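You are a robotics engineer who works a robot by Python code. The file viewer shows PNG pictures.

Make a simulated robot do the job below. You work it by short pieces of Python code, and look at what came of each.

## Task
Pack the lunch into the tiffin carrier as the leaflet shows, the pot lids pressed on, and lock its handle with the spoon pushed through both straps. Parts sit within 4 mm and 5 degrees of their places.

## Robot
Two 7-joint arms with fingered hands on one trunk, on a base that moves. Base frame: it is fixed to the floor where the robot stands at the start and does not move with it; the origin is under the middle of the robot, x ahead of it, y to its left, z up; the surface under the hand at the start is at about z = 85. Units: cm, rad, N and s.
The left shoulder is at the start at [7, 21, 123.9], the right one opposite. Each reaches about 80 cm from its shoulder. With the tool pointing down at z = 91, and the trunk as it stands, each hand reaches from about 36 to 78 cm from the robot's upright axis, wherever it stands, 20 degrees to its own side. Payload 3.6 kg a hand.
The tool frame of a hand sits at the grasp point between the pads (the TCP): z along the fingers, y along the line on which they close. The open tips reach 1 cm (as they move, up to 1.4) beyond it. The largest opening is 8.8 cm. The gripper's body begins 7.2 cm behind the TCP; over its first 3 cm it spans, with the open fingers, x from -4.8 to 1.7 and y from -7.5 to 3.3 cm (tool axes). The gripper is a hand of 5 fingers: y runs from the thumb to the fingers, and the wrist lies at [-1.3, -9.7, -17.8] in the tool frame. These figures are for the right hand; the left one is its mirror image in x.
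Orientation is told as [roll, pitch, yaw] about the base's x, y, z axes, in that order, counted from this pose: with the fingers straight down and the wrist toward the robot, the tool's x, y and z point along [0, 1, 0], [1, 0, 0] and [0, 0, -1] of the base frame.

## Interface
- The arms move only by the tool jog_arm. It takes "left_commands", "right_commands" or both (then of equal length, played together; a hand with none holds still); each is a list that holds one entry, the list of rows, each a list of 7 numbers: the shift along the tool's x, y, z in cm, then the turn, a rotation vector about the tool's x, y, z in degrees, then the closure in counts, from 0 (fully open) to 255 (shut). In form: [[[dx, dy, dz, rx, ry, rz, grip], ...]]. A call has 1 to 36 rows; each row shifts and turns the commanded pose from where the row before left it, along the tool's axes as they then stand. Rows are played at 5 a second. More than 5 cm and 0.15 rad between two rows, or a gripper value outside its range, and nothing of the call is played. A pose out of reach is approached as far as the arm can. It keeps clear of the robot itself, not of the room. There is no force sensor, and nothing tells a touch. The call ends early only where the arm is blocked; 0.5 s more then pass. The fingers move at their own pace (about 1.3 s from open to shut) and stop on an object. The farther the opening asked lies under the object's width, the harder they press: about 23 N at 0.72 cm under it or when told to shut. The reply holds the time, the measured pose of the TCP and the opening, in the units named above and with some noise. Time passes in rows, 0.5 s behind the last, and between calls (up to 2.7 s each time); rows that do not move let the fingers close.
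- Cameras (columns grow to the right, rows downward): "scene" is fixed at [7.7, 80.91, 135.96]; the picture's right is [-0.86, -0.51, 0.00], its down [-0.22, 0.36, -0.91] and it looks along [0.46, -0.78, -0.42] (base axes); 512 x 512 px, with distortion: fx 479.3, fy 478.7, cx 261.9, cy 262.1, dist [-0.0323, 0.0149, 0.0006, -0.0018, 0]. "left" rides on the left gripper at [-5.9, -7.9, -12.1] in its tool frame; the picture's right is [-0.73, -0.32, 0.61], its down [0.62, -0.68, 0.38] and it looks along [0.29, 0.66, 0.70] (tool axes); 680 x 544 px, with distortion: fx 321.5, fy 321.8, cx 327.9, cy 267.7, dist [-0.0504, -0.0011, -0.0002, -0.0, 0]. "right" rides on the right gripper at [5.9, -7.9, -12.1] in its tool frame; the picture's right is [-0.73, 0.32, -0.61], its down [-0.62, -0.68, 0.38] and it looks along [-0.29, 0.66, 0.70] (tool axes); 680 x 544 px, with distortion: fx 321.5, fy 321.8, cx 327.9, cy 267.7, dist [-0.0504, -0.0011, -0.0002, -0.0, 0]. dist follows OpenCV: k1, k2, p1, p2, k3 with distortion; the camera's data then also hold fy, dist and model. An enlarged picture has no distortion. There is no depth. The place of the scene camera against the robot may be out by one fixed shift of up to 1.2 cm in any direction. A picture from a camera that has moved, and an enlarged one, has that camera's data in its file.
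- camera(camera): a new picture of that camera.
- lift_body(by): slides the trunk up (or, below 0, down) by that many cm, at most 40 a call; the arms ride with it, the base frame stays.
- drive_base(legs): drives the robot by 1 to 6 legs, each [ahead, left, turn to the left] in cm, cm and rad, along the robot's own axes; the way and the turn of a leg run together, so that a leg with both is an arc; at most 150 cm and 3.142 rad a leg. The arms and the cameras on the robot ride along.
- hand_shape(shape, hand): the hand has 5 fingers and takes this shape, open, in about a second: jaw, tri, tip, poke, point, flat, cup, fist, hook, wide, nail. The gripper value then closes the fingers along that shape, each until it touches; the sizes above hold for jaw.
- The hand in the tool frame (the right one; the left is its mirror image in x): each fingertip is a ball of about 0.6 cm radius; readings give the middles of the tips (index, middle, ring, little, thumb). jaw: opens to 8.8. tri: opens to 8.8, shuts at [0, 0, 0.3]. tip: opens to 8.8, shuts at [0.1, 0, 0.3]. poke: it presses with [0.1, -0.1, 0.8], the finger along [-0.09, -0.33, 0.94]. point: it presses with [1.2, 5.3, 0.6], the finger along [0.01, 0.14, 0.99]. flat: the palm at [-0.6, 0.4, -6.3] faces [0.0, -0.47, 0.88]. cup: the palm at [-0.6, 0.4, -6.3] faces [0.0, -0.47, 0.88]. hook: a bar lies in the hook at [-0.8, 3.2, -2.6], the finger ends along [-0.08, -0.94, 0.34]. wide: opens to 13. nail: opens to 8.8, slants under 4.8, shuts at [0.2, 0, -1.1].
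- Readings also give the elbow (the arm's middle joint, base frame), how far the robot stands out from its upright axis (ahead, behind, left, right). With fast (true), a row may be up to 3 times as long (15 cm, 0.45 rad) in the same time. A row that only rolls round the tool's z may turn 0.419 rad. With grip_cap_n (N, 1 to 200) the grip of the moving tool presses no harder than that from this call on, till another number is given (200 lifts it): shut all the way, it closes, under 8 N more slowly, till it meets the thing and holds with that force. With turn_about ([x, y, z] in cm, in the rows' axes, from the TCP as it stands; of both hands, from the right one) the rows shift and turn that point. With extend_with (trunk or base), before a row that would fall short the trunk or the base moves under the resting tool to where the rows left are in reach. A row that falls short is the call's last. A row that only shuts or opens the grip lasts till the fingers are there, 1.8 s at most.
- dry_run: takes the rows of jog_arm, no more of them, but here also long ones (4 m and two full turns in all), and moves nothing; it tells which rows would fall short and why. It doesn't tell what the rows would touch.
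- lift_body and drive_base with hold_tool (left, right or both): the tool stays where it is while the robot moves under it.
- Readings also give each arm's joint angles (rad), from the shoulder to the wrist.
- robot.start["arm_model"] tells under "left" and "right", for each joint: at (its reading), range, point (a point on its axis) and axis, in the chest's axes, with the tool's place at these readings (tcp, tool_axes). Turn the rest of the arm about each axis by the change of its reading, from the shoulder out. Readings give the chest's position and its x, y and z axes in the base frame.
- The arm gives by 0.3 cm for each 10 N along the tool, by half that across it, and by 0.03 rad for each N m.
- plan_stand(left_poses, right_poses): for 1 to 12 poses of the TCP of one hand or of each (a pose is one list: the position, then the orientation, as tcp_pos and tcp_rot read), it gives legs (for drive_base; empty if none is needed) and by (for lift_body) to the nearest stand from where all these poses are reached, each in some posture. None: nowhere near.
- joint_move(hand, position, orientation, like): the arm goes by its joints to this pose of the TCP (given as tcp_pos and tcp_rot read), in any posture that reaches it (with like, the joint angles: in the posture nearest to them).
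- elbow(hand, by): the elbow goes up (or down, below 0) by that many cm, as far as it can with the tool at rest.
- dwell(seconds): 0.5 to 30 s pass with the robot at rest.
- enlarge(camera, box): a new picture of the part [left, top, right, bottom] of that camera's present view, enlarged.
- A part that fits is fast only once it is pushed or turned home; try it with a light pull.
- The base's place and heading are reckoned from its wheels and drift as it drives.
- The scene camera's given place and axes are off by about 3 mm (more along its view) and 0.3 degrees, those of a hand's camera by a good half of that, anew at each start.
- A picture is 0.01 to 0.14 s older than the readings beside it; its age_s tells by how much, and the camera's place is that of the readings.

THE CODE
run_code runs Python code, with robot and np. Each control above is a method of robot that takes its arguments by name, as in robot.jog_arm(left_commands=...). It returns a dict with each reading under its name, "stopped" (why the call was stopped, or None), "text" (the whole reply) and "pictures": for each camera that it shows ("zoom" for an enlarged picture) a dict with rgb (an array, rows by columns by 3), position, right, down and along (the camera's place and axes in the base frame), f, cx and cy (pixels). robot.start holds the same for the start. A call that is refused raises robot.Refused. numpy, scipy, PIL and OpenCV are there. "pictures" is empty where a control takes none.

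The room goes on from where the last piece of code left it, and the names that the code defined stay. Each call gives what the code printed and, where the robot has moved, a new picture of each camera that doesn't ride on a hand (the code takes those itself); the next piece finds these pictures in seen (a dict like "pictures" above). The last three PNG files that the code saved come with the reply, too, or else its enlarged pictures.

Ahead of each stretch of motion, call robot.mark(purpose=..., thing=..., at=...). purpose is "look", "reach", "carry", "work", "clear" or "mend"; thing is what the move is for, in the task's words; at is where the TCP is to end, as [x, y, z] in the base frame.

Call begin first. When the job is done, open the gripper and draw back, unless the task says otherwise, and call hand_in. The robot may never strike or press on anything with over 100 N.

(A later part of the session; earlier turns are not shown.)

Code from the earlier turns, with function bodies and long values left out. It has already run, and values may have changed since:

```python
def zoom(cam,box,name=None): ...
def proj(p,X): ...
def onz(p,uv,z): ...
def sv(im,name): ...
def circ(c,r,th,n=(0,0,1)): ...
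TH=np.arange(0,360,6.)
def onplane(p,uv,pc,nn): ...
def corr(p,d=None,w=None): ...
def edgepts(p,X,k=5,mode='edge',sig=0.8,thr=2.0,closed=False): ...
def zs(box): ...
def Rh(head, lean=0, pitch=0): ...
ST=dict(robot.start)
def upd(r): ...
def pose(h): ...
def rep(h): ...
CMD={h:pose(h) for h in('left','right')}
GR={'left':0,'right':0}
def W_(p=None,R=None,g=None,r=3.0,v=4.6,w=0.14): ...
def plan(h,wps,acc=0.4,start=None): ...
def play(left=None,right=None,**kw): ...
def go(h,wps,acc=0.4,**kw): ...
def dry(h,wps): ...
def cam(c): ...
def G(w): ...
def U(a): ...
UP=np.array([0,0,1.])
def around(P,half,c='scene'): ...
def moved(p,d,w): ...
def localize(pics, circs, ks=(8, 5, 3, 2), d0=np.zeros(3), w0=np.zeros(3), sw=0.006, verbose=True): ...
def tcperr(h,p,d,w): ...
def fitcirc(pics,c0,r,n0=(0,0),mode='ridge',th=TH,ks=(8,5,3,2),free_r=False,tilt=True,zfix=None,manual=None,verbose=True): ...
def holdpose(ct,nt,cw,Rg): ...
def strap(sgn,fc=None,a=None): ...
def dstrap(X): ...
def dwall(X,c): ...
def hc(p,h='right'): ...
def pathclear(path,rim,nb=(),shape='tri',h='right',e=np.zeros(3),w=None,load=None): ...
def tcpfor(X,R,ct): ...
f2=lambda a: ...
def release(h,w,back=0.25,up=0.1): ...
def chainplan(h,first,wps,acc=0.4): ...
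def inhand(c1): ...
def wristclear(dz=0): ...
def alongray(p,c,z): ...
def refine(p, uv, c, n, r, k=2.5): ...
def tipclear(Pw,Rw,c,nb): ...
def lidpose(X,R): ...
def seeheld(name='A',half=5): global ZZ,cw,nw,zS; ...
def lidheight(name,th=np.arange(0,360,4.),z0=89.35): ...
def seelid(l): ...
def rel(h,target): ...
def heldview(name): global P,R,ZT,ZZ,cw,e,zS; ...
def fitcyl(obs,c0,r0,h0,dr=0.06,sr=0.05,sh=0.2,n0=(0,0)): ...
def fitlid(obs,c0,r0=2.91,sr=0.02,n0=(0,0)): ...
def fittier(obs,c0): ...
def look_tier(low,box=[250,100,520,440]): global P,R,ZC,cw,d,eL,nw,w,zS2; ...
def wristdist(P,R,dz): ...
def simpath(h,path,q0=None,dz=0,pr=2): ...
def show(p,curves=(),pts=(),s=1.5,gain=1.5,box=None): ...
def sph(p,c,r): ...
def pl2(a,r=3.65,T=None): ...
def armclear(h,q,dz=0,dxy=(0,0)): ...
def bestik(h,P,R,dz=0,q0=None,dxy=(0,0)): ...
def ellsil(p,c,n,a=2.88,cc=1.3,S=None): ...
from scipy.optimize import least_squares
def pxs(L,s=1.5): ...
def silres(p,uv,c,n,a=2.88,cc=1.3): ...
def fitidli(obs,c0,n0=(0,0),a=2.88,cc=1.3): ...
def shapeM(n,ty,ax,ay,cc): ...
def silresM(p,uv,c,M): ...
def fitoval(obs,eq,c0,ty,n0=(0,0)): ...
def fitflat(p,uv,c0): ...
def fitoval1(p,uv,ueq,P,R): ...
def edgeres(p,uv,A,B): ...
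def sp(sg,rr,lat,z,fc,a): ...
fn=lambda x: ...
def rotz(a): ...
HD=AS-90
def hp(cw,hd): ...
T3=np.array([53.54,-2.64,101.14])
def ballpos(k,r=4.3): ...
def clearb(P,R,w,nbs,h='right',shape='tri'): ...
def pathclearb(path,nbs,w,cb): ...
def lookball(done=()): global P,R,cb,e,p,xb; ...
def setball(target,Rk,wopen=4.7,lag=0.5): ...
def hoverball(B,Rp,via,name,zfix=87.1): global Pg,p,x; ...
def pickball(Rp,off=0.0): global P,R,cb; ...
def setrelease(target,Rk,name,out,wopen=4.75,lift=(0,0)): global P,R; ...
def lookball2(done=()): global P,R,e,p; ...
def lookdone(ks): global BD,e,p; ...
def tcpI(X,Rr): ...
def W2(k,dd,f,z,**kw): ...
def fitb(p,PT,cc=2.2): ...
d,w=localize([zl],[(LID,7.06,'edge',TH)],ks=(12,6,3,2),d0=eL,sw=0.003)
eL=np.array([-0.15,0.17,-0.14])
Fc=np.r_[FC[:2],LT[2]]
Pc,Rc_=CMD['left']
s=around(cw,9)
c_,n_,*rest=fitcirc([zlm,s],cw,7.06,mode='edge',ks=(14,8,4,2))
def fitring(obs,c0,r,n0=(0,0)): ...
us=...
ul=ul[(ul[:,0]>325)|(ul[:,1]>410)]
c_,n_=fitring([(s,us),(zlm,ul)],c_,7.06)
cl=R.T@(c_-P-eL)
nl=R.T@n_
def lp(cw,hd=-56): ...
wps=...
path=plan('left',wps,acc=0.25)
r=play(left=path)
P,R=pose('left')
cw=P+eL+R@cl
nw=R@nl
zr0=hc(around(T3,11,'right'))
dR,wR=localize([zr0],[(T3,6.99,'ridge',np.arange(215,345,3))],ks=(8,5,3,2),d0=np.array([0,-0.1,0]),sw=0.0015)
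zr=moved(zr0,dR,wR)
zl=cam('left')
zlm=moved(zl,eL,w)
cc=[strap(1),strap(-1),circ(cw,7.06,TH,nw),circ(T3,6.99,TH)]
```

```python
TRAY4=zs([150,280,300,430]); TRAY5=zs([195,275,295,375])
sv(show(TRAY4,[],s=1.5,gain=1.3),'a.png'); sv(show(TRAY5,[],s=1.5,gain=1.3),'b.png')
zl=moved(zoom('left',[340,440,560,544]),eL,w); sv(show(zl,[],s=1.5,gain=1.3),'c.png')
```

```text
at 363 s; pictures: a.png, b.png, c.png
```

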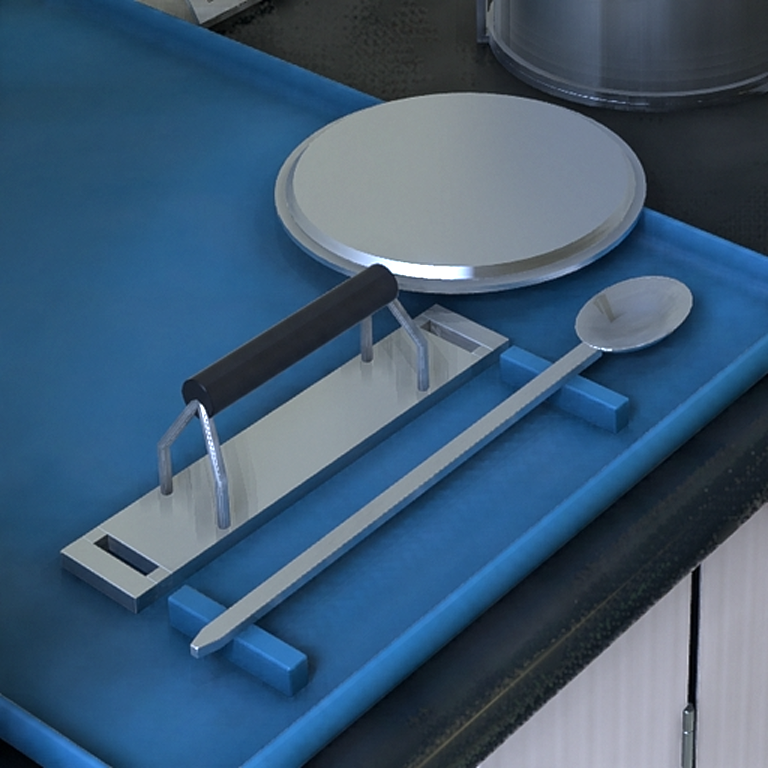

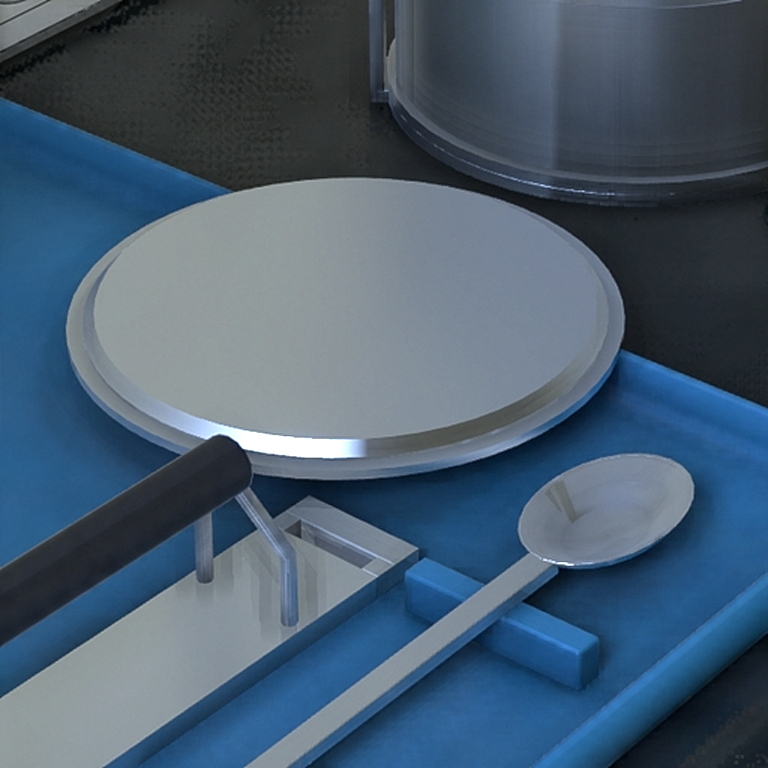

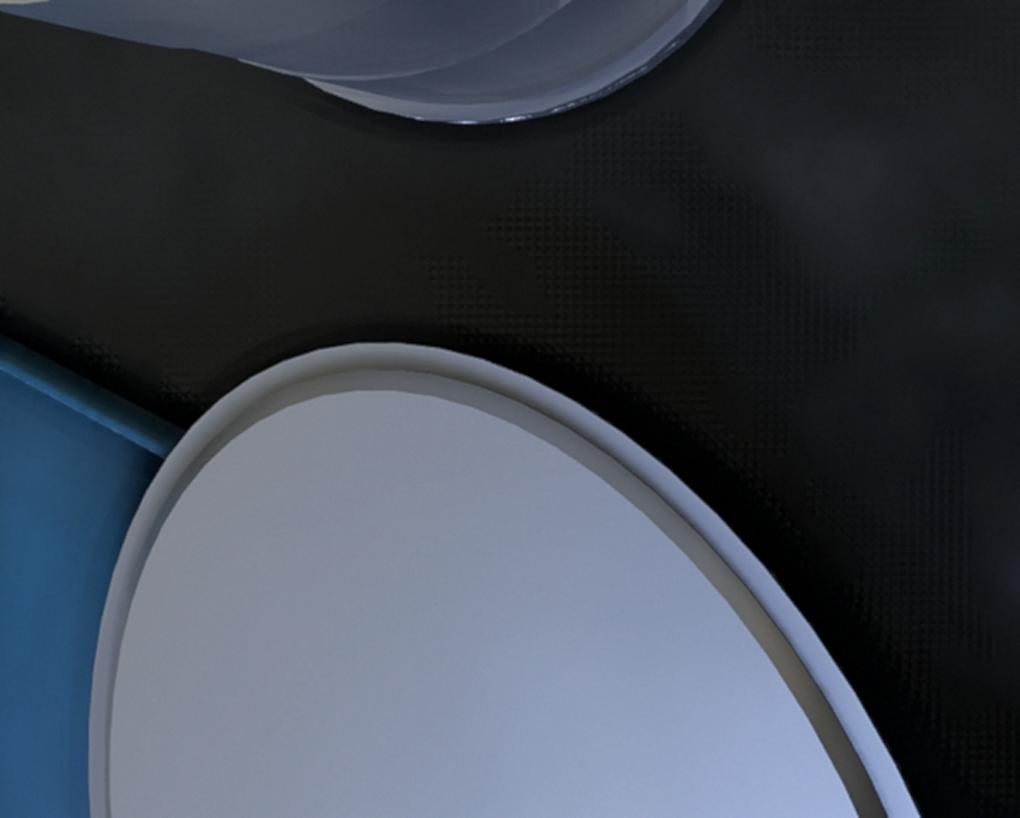

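```python
u_out=pxs([(67,332),(80,285),(130,235),(200,201),(625,320),(610,275),(570,232),(100,398),(160,437),(300,468),(400,468),(500,440),(580,392)])
u_foot=pxs([(95,315),(110,265),(170,215),(260,185),(350,178),(450,188),(540,222),(590,270),(600,320),(570,372),(480,420),(380,438),(280,436),(170,405),(110,355)])
ul_out=pxs([(90,740),(100,640),(145,495),(215,400),(300,355),(390,342),(500,368),(600,415),(720,520),(820,645),(900,775)])
ul_foot=pxs([(112,740),(135,590),(190,485),(270,420),(360,391),(460,405),(570,462),(680,555),(770,670),(850,800)])
cF,nF=fitring([(TRAY5,u_out),(zl,ul_out)],np.array([51.5,12.5,86.7]),7.06)
for rf in (6.4,6.5,6.6): fitring([(TRAY5,u_foot),(zl,ul_foot)],cF+[0,0,.4],rf)
print('tray rim',onz(TRAY5,pxs([(5,101),(230,192),(625,351),(765,409)]),86.6), onz(zl,pxs([(5,345),(175,437)]),86.6))
print('handle',onz(TRAY4,pxs([(61,551),(137,598),(511,341),(437,304)]),85.6))
print('bowl',onz(TRAY4,pxs([(577,322),(690,290),(655,277),(610,351),(595,345),(196,646)]),86.5))
sv(show(TRAY5,[circ(cF,7.06,TH,nF)],s=1.5,gain=1.3),'b.png')
```

```text
code196:8: RuntimeWarning: invalid value encountered in divide
  i=np.argmin(np.linalg.norm((a+b)/2-q,axis=1)); t=(b[i]-a[i])/np.linalg.norm(b[i]-a[i]); o.append((q-a[i])@np.array([t[1],-t[0]]))
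[51.74 15.54 86.75] tilt [0.44 0.31] rms 1.25
[51.67 15.63 87.19] tilt [-0.07 -0.19] rms 2.53
[51.65 15.73 87.24] tilt [ 0.4  -0.75] rms 3.54
[51.64 15.85 87.29] tilt [ 1.14 -1.06] rms 4.75
tray rim [[66.34 10.68 86.6 ]
 [57.92 11.7  86.6 ]
 [44.85 13.24 86.6 ]
 [40.64 13.8  86.6 ]] [[61.85 10.72 86.6 ]
 [57.55 11.26 86.6 ]]
handle [[51.37 38.56 85.6 ]
 [47.97 39.02 85.6 ]
 [45.4  21.94 85.6 ]
 [48.9  21.37 85.6 ]]
bowl [[43.35 20.87 86.5 ]
 [40.92 17.09 86.5 ]
 [42.39 17.01 86.5 ]
 [41.5  21.78 86.5 ]
 [42.12 21.74 86.5 ]
 [44.44 40.51 86.5 ]]
at 363 s; pictures: b.png
```

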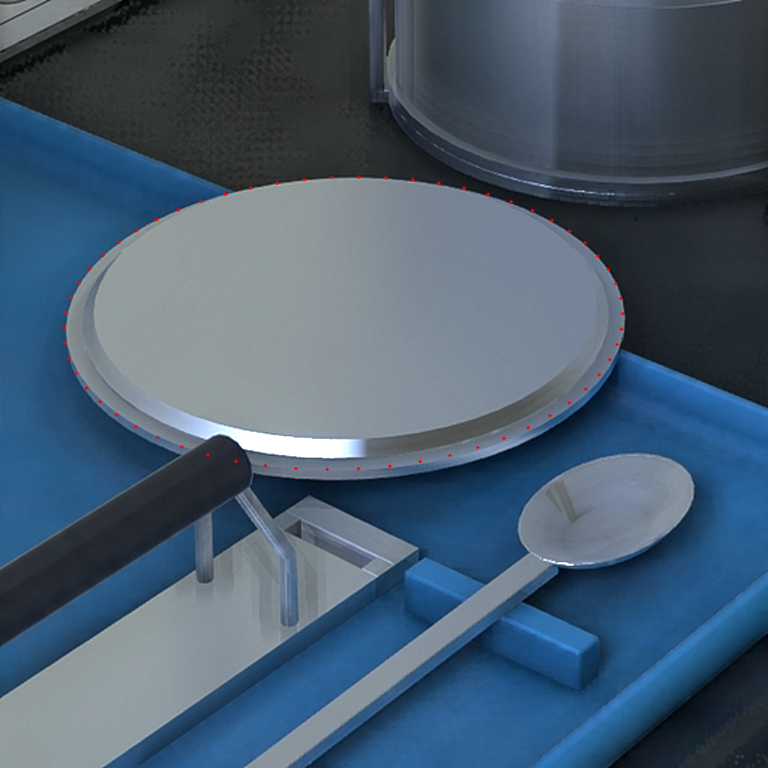

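```python
sc=corr(seen['scene']) if False else zs([0,230,260,490])
sv(show(sc,[],s=1.5,gain=1.3),'a.png')
LF=np.array([51.72,15.56,86.75]); ZTRAY=85.03
def edgepose(hd,pitch,ins,h,wd=2.6):
    R_=Rh(hd,0,pitch); tip=LF+(7.06-ins)*U(hd); tip[2]=ZTRAY+0.62+h
    return tip-R_@np.array([0,wd/2+0.7,0.3]),R_
for hd in (10,25,40,55):
    for pt in (-50,-45,-40):
        P_,R_=edgepose(hd,pt,1.3,0); b=bestik('left',P_,R_,0,q0=np.array([1.6,1.0,-2.0,1.0,1.5,-1.0,0]))
        print(hd,pt,P_,None if b is None else (b[0],round(float(b[1]),2),armclear('left',b[0])[2]))
```

```text
10 -50 [56.35 16.38 87.37] (array([ 1.53,  0.58, -2.12,  1.2 ,  1.93, -1.2 ,  0.67]), 0.21, array([ 40.61,  30.18, 120.7 ]))
10 -45 [56.21 16.35 87.28] (array([ 1.47,  0.67, -1.95,  1.32,  1.71, -1.21,  0.79]), 0.2, array([ 39.14,  32.35, 119.41]))
10 -40 [56.07 16.33 87.17] (array([ 1.49,  0.71, -1.98,  1.43,  1.61, -1.14,  0.88]), 0.27, array([ 38.44,  33.47, 120.  ]))
25 -50 [55.98 17.55 87.37] (array([ 1.44,  0.71, -1.93,  1.26,  1.81, -1.25,  0.92]), 0.17, array([ 38.41,  33.28, 118.92]))
25 -45 [55.85 17.49 87.28] (array([ 1.47,  0.75, -1.96,  1.37,  1.72, -1.18,  1.02]), 0.23, array([ 37.79,  34.25, 119.6 ]))
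25 -40 [55.73 17.43 87.17] (array([ 1.49,  0.78, -1.98,  1.47,  1.61, -1.13,  1.12]), 0.29, array([ 37.23,  35.04, 120.13]))
40 -50 [55.32 18.58 87.37] (array([ 1.44,  0.81, -1.93,  1.35,  1.81, -1.19,  1.16]), 0.23, array([ 36.54,  35.67, 119.21]))
40 -45 [55.21 18.49 87.28] (array([ 1.47,  0.83, -1.96,  1.45,  1.7 , -1.14,  1.27]), 0.27, array([ 36.15,  36.22, 119.84]))
40 -40 [55.11 18.4  87.17] (array([ 1.49,  0.85, -1.98,  1.54,  1.59, -1.11,  1.38]), 0.3, array([ 35.83,  36.63, 120.33]))
55 -50 [54.42 19.41 87.37] (array([ 1.45,  0.91, -1.95,  1.47,  1.79, -1.12,  1.43]), 0.3, array([ 34.4 ,  37.93, 119.62]))
55 -45 [54.33 19.29 87.28] (array([ 1.48,  0.92, -1.97,  1.54,  1.68, -1.1 ,  1.54]), 0.32, array([ 34.3 ,  38.1 , 120.14]))
55 -40 [54.26 19.18 87.17] (array([ 1.5 ,  0.92, -1.99,  1.62,  1.56, -1.09,  1.66]), 0.32, array([ 34.3 ,  38.14, 120.52]))
at 363 s; pictures: a.png
```

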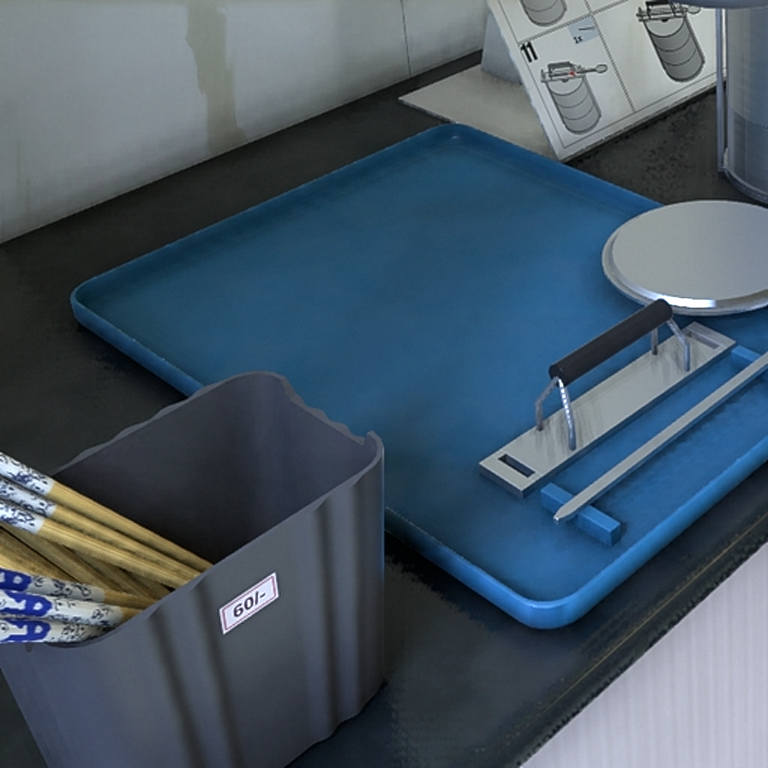

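```python
print('tray corners',onz(sc,pxs([(450,125),(72,298),(540,608),(280,205)]),86.5))
robot.mark(purpose='mend',thing='steel lid',at=[55.9,17.5,87.3])
r=upd(robot.hand_shape(shape='tri',hand='left')); print(r.get('stopped')); rep('left'); print(ST['left_fingertips'])
GR['left']=0
HE=25; PE=-45
P0,R0=edgepose(HE,PE,-1.3,0.6)
wps=[W_([52,12,104.5],Rh(-40,0,-5),G(5),r=4),W_(P0-eL+[0.3,0.3,8],Rh(15,0,-38),G(2.6),r=4),W_(P0-eL,R0,v=2)]
path=plan('left',wps); print(len(path)); simpath('left',path,pr=3); pathclear(path,T3,h='left',e=eL)
dl=dry('left',wps+[W_(edgepose(HE,PE,1.3,0)[0]-eL)])
```

```text
tray corners [[79.99  9.62 86.5 ]
 [83.23 40.53 86.5 ]
 [41.31 45.63 86.5 ]
 [81.38 25.5  86.5 ]]
None
left pos [ 51.12   0.87 104.73] rpy [ -1.6   -2.46 -56.09] w 8.23 q [ 1.46  0.9  -1.48  2.17  1.32 -0.95  0.35] elb [ 34.73  37.7  120.89] t 364.0
[[-0.76, 4.49, 0.36], [0.85, 4.74, 0.32], [2.07, -0.65, -4.39], [2.97, -0.71, -4.86], [-0.02, -4.3, 0.29]]
16
[ 51.14   2.   104.85] err 0.00 q [ 1.46  0.91 -1.48  2.17  1.32 -0.97  0.36] elbow [ 34.61  37.93 121.19]
[ 52.4   12.19 103.97] err 0.00 q [ 1.49  1.11 -1.5   2.14  1.34 -1.1   0.44] elbow [ 29.98  41.53 122.11]
[ 54.85  14.88 100.87] err 0.00 q [ 1.48  1.01 -1.54  1.93  1.37 -1.26  0.67] elbow [ 32.46  39.78 121.58]
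[57.32 17.36 97.73] err 0.00 q [ 1.46  0.89 -1.58  1.64  1.45 -1.38  0.83] elbow [ 35.14  37.37 120.71]
[58.53 18.59 92.99] err 0.00 q [ 1.4   0.78 -1.64  1.38  1.54 -1.4   0.92] elbow [ 37.06  35.02 118.98]
[58.36 18.42 88.02] err 0.00 q [ 1.31  0.72 -1.65  1.23  1.58 -1.35  0.94] elbow [ 37.67  33.52 116.43]
[ 51.77   9.17 104.58] strap (5.31, 'middle') wall (2.84, 'index') nb (9, '') leaf 21.9
17 x 1 every row is in reach
left fingertips at the last pose, as now bent (base frame): [[58.9, 17.8, 84.0], [58.4, 19.2, 83.8], [57.5, 20.2, 91.1], [57.3, 21.1, 91.4], [53.0, 15.8, 90.3]]
at 364 s; pictures: scene
```

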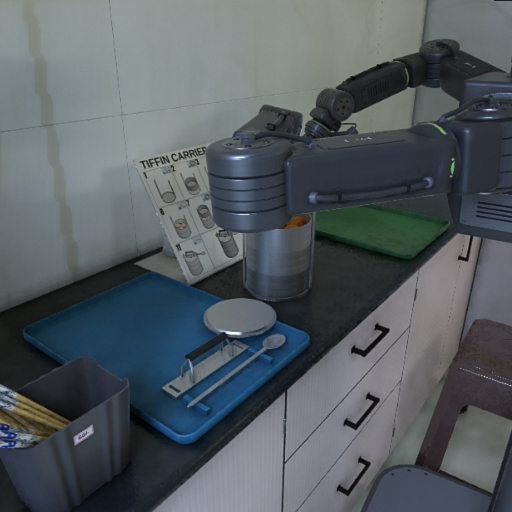

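```python
r=play(left=path); print(r.get('stopped'),ST['left_fingertips']); P,R=pose('left')
zl=around(LF,9,'left')
d,w=localize([zl],[(LF,7.06,'edge',TH)],ks=(10,6,3,2),d0=eL,sw=0.002); e4=tcperr('left',zl,d,w); print(e4)
tips=[P+e4+R@np.array(t) for t in ST['left_fingertips']]; print(tips)
s=around(LF+7*U(HE)+[0,0,1],5)
sv(show(moved(zl,d,w),[circ(LF,7.06,TH)]+[sph(zl,t,0.6) for t in tips[:2]+tips[4:]],s=1.5,gain=1.3),'a.png'); sv(show(s,[circ(LF,7.06,TH)]+[sph(s,t,0.6) for t in tips[:2]+tips[4:]],s=1.5,gain=1.5),'b.png')
```

```text
left 16 rows; meas [58.25 18.42 87.92] err [-0.11  0.   -0.1 ] rot err [-0.1   0.12 -0.09] w 2.41 t 367.8
None [[-0.72, 1.93, 0.35], [0.78, 1.9, 0.38], [2.01, -0.59, -4.58], [2.96, -0.72, -5.18], [0.01, -1.97, 0.27]]
cam shift [ 0.11  0.26 -0.23] turn deg [-0.04 -0.17 -0.  ] n 62 med 0.37861512482802073
[ 0.15  0.25 -0.24]
[array([59.72, 18.49, 86.06]), array([59.05, 19.83, 86.06]), array([60.12, 21.69, 91.32]), array([60.03, 22.69, 91.84]), array([56.97, 18.02, 88.88])]
at 368 s; pictures: scene, a.png, b.png
```

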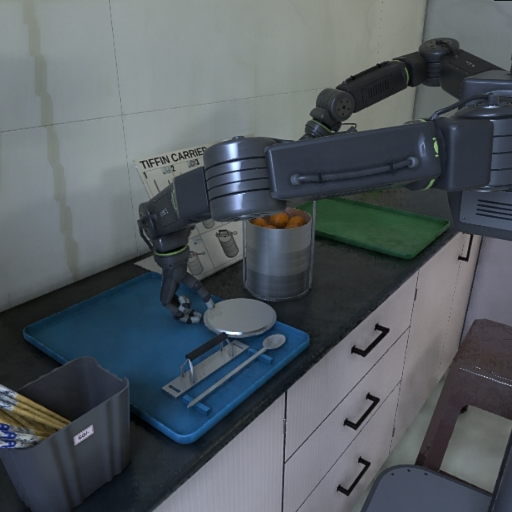

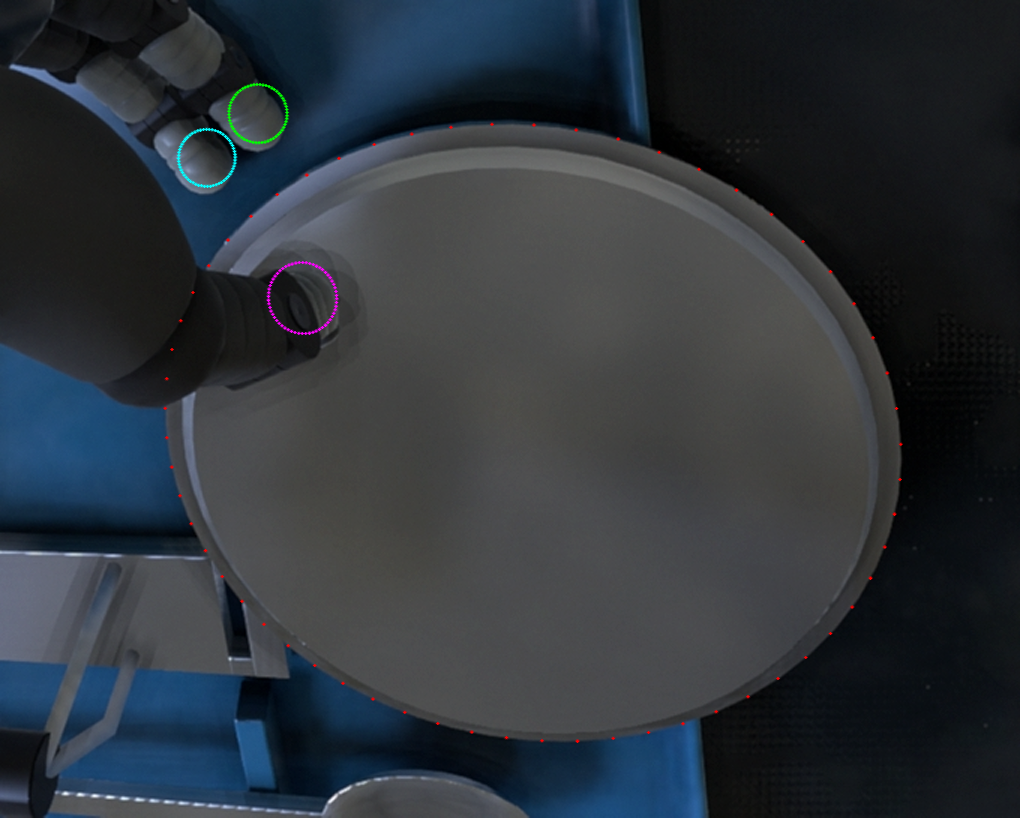

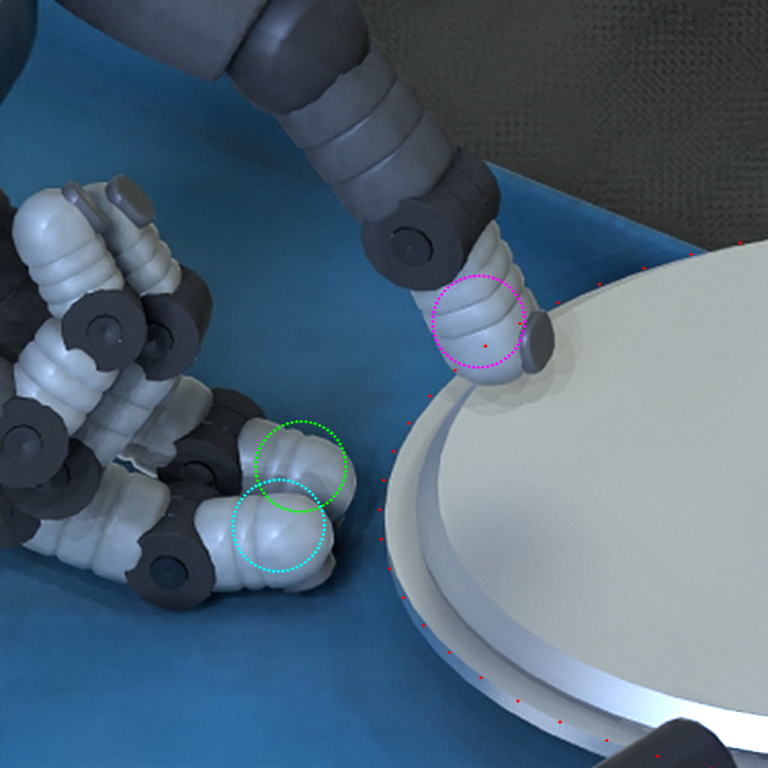

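```python
Pc,Rc_=CMD['left']; tp=np.array([0,2.0,0.4]); tipw=Pc+Rc_@tp; Rn=Rh(HE,0,-43.5)
a_=-U(HE)
wps=[W_(tipw+0.4*a_-[0,0,0.14]-Rn@tp,Rn,v=0.5,r=0.2),W_(tipw+2.6*a_-[0,0,0.14]-Rn@tp,Rn,v=0.6)]
r=go('left',wps); print(r.get('stopped'),ST['left_fingertips']); P,R=pose('left')
zl=around(LF,9,'left'); s=around(LF+5*U(HE)+[0,0,1],6)
sv(show(moved(zl,d,w),[circ(LF,7.06,TH)],s=1.5,gain=1.3),'a.png'); sv(show(s,[circ(LF,7.06,TH)],s=1.5,gain=1.5),'b.png')
```

```text
left 6 rows; meas [55.97 17.3  87.8 ] err [ 0.01  0.   -0.05] rot err [ 0.11  0.16 -0.06] w 2.41 t 369.4
None [[-0.72, 1.93, 0.35], [0.78, 1.9, 0.38], [2.01, -0.59, -4.58], [2.96, -0.72, -5.18], [0.01, -1.97, 0.27]]
at 369 s; pictures: scene, a.png, b.png
```

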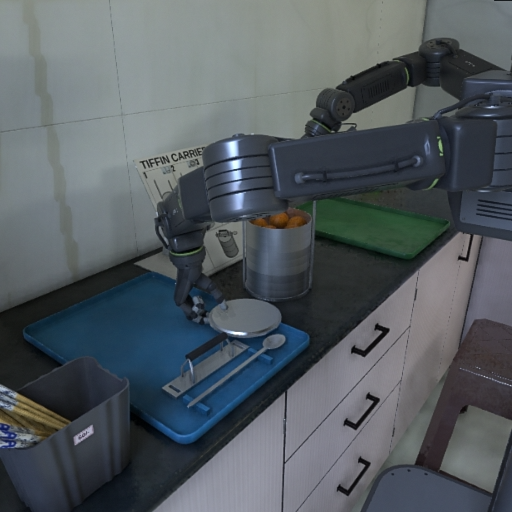

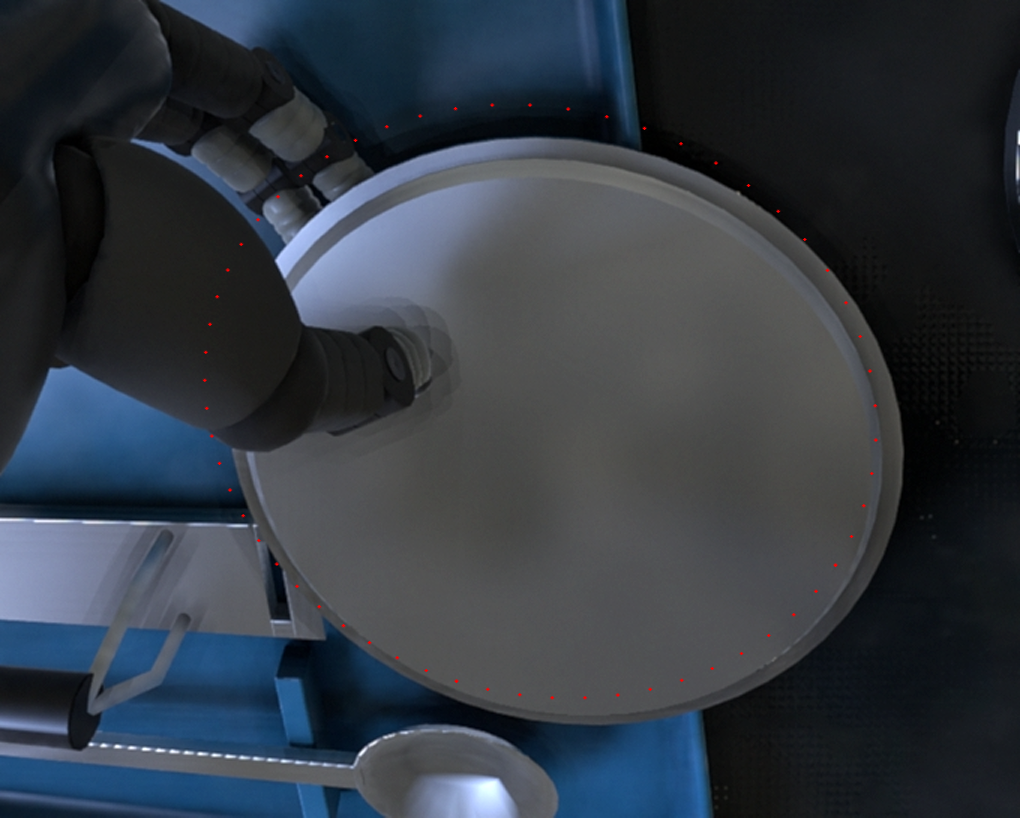

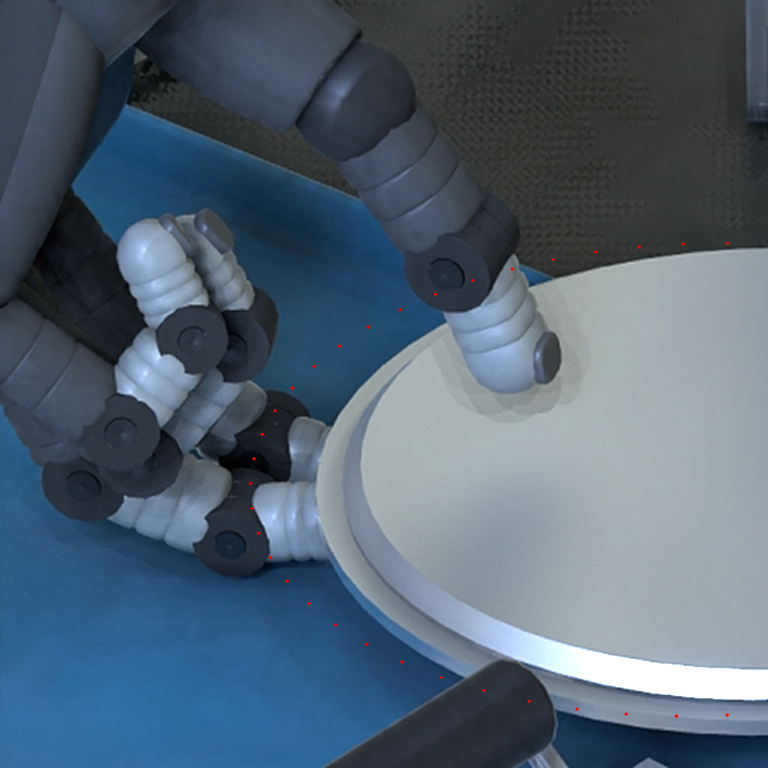

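```python
zlm=moved(zl,d,w)
ul_out=pxs([(275,262),(330,205),(400,163),(480,142),(560,140),(660,160),(760,212),(840,290),(890,380),(903,470),(885,560),(830,640),(750,697),(620,722),(500,710),(400,668),(310,595),(255,515),(234,450)])
us_out=pxs([(318,490),(328,435),(365,380),(430,330),(345,570),(420,635),(600,705)])
c2,n2=fitring([(zlm,ul_out),(s,us_out)],LF-1.1*U(HE),7.06)
print('edge near fingers',c2+7.06*(U(HE)-n2*(n2@U(HE))))
# middle finger: DIP hub centre on its near face, and phalanx top/bottom edges
Pm=P+e4+R@np.array([0.78+0.55,1.9,0.38])
for q in [(231,543),(300,482),(300,560),(232,576)]:
    print(q,onplane(s,pxs([q]),Pm if q[0]<250 else Pm-0.55*R[:,0],R[:,0]))
print([P+e4+R@np.array(t) for t in ST['left_fingertips'][:2]])
```

```text
[50.82 15.11 86.67] tilt [-0.46 -0.63] rms 2.18
edge near fingers [57.21 18.09 86.75]
(231, 543) [[57.8  19.81 85.59]]
(300, 482) [[57.11 18.88 86.43]]
(300, 560) [[57.16 18.91 85.  ]]
(232, 576) [[57.81 19.82 84.98]]
[array([57.47, 17.39, 85.97]), array([56.8 , 18.74, 85.97])]
at 369 s; pictures: none, as the robot has not moved
```

```python
Pc,Rc_=CMD['left']; a_=U(222)
wps=[W_(Pc+0.1*a_-[0,0,0.13],v=0.3,r=0.05),W_(Pc+1.25*a_-[0,0,0.13],v=0.4)]
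r=go('left',wps); print(r.get('stopped'),ST['left_fingertips']); P,R=pose('left')
zl=around(LF,9,'left'); s=around(LF+4*U(HE)+[0,0,1],6)
sv(show(moved(zl,d,w),[circ(c2,7.06,TH)],s=1.5,gain=1.3),'a.png'); sv(show(s,[circ(c2,7.06,TH)],s=1.5,gain=1.5),'b.png')
```

```text
left 4 rows; meas [55.25 16.45 87.71] err [ 0.22 -0.01 -0.01] rot err [ 0.27  0.11 -0.07] w 2.51 t 370.7
None [[-0.72, 1.93, 0.35], [0.75, 1.8, 0.34], [2.01, -0.59, -4.58], [2.96, -0.72, -5.18], [0.01, -1.97, 0.27]]
at 371 s; pictures: scene, a.png, b.png
```

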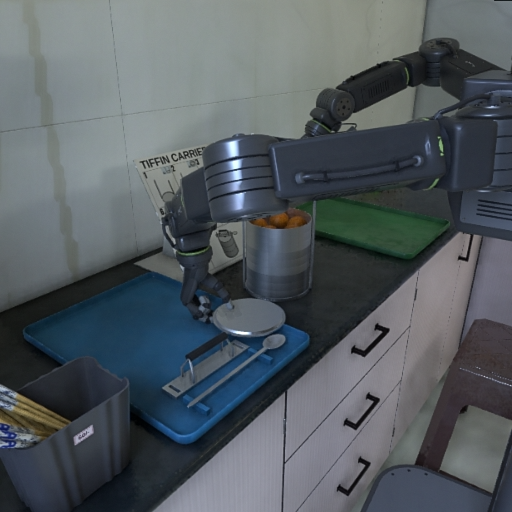

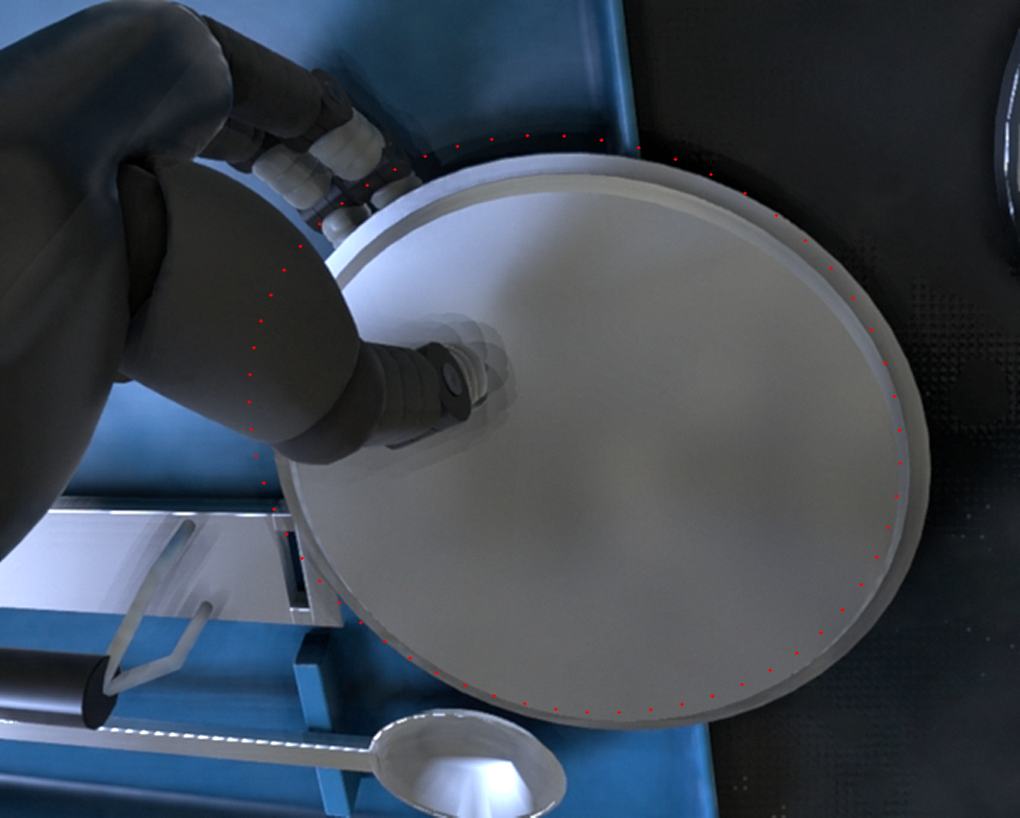

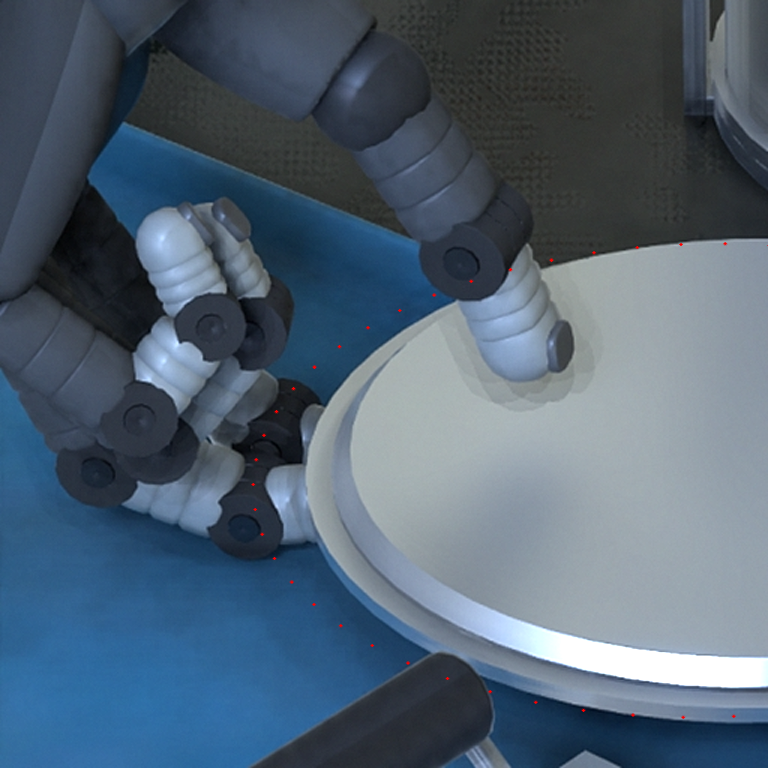

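```python
Pc,Rc_=CMD['left']; a_=U(228)
r=go('left',[W_(Pc+0.95*a_,v=0.4)]); print(r.get('stopped'),ST['left_fingertips']); P,R=pose('left')
zl=around(LF,9.5,'left'); s=around(LF+4*U(HE)+[0,0,1],6); zlm=moved(zl,d,w)
c3,n3,*_=fitcirc([zlm],c2+0.9*U(222),7.06,mode='edge',ks=(16,8,4,2),zfix=86.75); print(c3,n3)
tips=[P+e4+R@np.array(t) for t in ST['left_fingertips']]; print([round(7.06-np.linalg.norm((t-c3)[:2]),2) for t in tips],np.degrees(np.arctan2(*((tips[0]+tips[1])/2-c3)[1::-1])))
sv(show(zlm,[circ(c3,7.06,TH,n3)],s=1.5,gain=1.3),'a.png'); sv(show(s,[circ(c3,7.06,TH,n3)],s=1.5,gain=1.5),'b.png')
```

```text
left 3 rows; meas [54.58 15.6  87.78] err [ 0.18 -0.16  0.06] rot err [ 0.22 -0.17 -0.08] w 2.61 t 371.7
None [[-0.7, 1.96, 0.31], [0.7, 1.89, 0.48], [2.01, -0.59, -4.58], [2.96, -0.72, -5.18], [0.01, -1.97, 0.27]]
circle [49.67 14.04 86.75] tilt deg [ 0.5  -1.42] r 7.060 n [45] med 0.59
[49.67 14.04 86.75] [ 0.01 -0.02  1.  ]
[np.float64(0.38), np.float64(0.65), np.float64(-1.14), np.float64(-1.67), np.float64(3.29)] 20.631957503810014
at 372 s; pictures: scene, a.png, b.png
```

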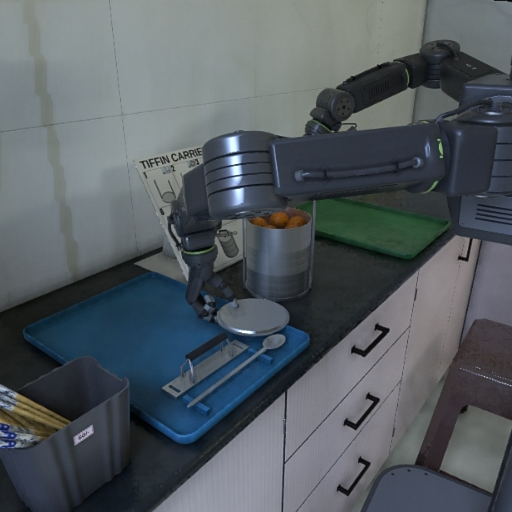

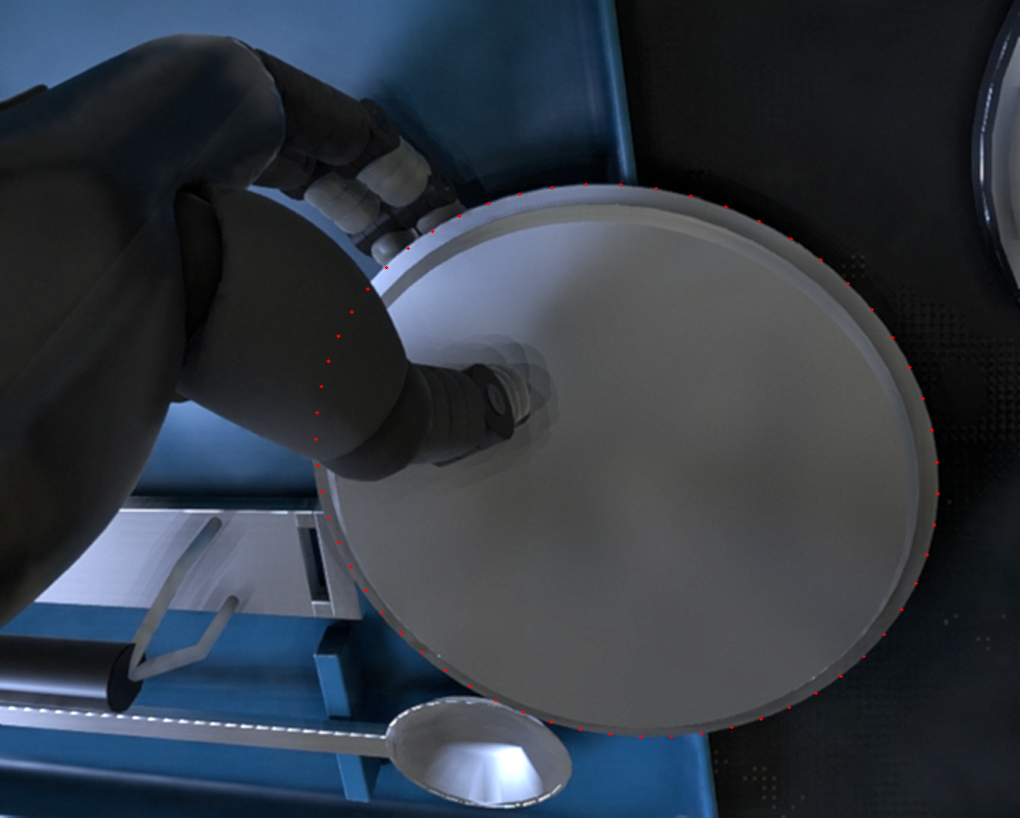

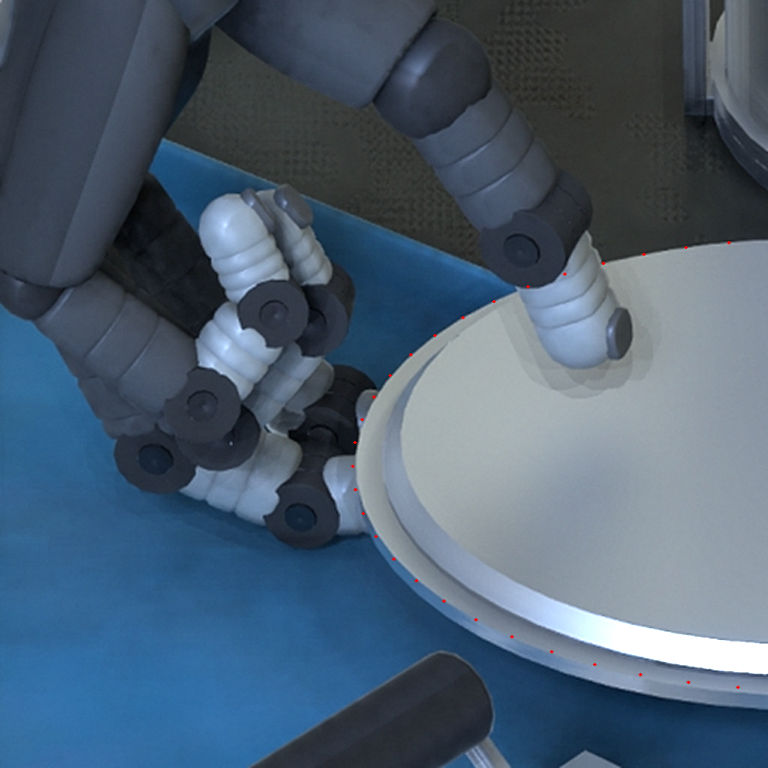

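```python
Pc,Rc_=CMD['left']
r=play(left=[(Pc+[0,0,0.1],Rc_,255)],grip_cap_n=20); print(r.get('stopped'),ST['left_fingertips']); P,R=pose('left')
zl=around(LF,9.5,'left'); s=around(c3+2*U(HE)+[0,0,1],8); zlm=moved(zl,d,w)
sv(show(zlm,[circ(c3,7.06,TH,n3)],s=1.5,gain=1.3),'a.png'); sv(show(s,[circ(c3,7.06,TH,n3)],s=1.5,gain=1.5),'b.png')
```

```text
left 1 rows; meas [54.4  15.66 87.78] err [ 0.   -0.1  -0.04] rot err [-0.1  0.7 -0.1] w 1.07 t 373.3
None [[-0.62, 1.31, 0.18], [1.25, 0.8, 0.34], [2.14, -0.53, -5.07], [3.01, -0.72, -5.51], [-0.03, -0.78, 0.1]]
at 373 s; pictures: scene, a.png, b.png
```

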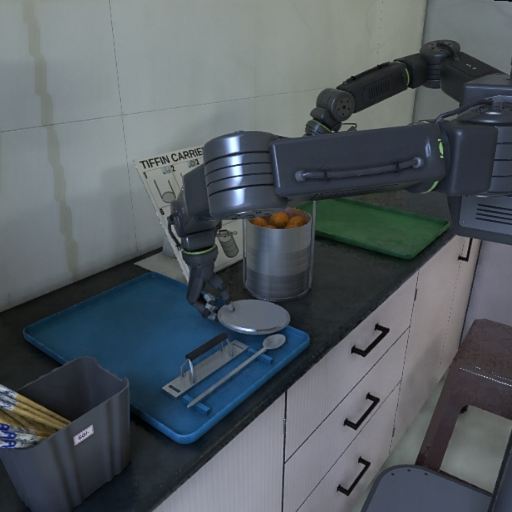

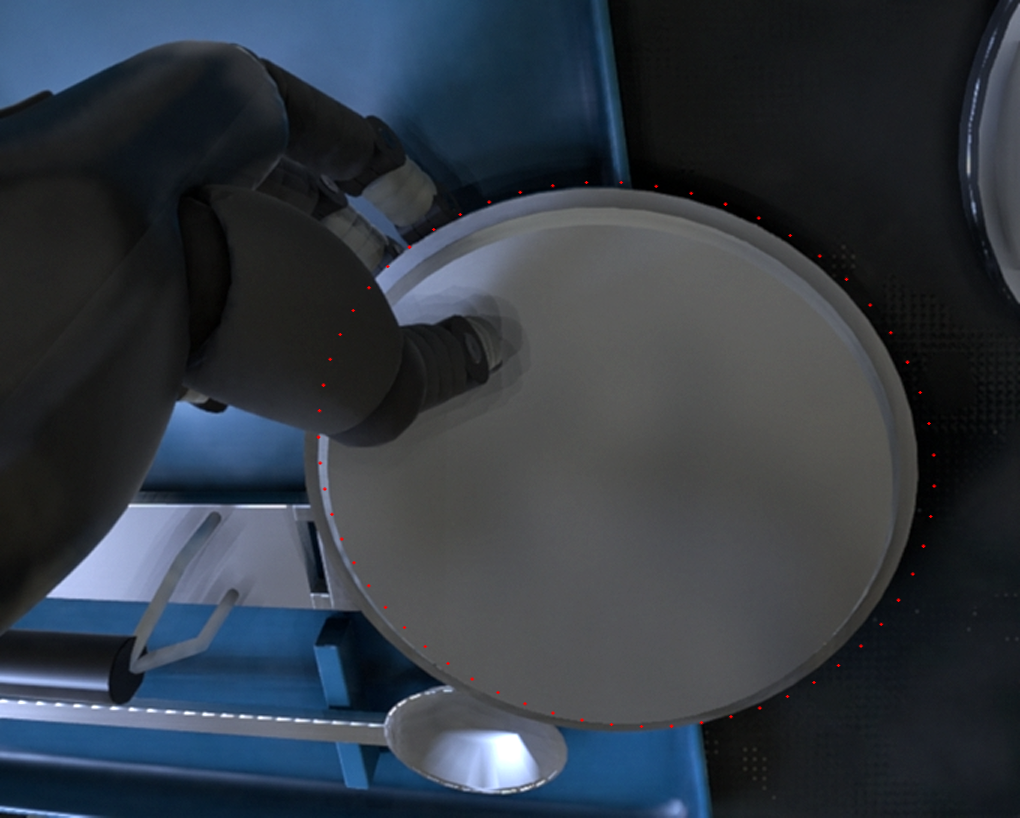

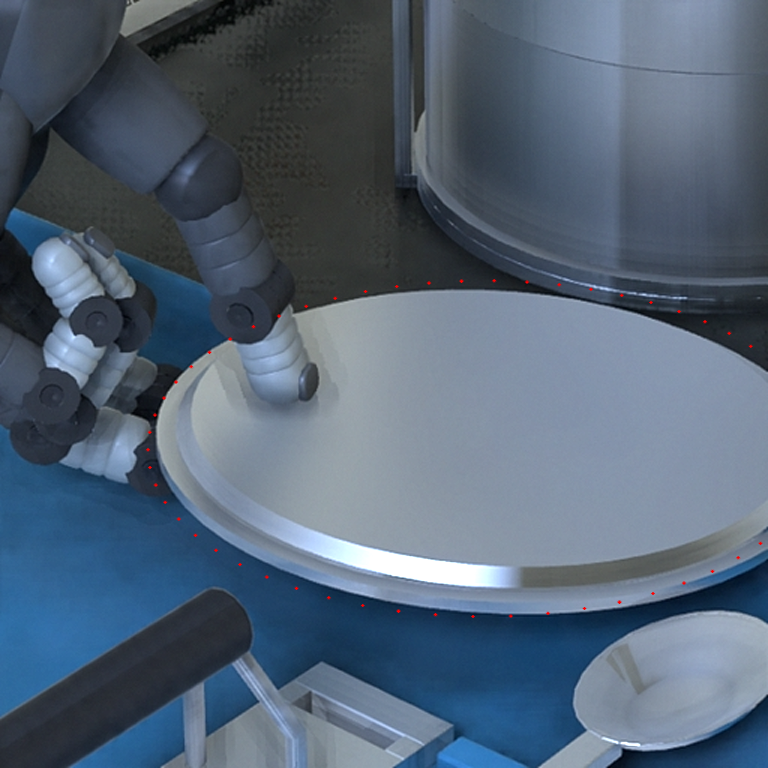

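```python
Pc,Rc_=CMD['left']; u_=U(22); F0=Pc-12.2*u_-[0,0,0.6]
wps=[W_(F0+12.1*(np.cos(np.radians(s_))*u_+np.sin(np.radians(s_))*UP)+[0,s_/48*0.8,0],v=1.3,r=1) for s_ in (14,26,38,48)]+[W_(F0+12.1*(np.cos(np.radians(48))*u_+np.sin(np.radians(48))*UP)+[0.6,1.8,3.6],Rh(HE,0,-36),v=1.6)]
print([w_['p'] for w_ in wps]); path=plan('left',wps,acc=0.2); pathclear(path,T3,h='left',e=eL); dl=dry('left',wps)
if 'every row is in reach' in dl['text']:
    r=play(left=path); print(r.get('stopped'),ST['left_fingertips']); P,R=pose('left')
    zl=cam('left'); s=around(P+5*R[:,2],11); zlm=moved(zl,d,w)
    sv(show(zlm,[],s=1.5,gain=1.3),'a.png'); sv(show(s,[],s=1.5,gain=1.5),'b.png')
```

```text
[array([53.97, 15.82, 90.14]), array([53.17, 15.69, 92.52]), array([51.93, 15.39, 94.67]), array([50.59, 15.02, 96.21]), array([51.19, 16.02, 99.81])]
11 x 1 every row is in reach
left fingertips at the last pose, as now bent (base frame): [[52.3, 15.8, 98.9], [51.1, 17.3, 99.1], [52.5, 18.9, 104.2], [52.4, 19.8, 104.7], [50.6, 15.7, 100.1]]
left 11 rows; meas [51.28 15.95 99.92] err [ 0.09 -0.07  0.11] rot err [ 0.12  0.29 -0.07] w 0.64 t 376.1
None [[-0.72, 0.68, -0.01], [0.45, 1.01, 0.41], [2.07, -0.38, -5.52], [3.06, -0.37, -5.8], [0.65, -0.36, 0.0]]
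at 376 s; pictures: scene, a.png, b.png
```

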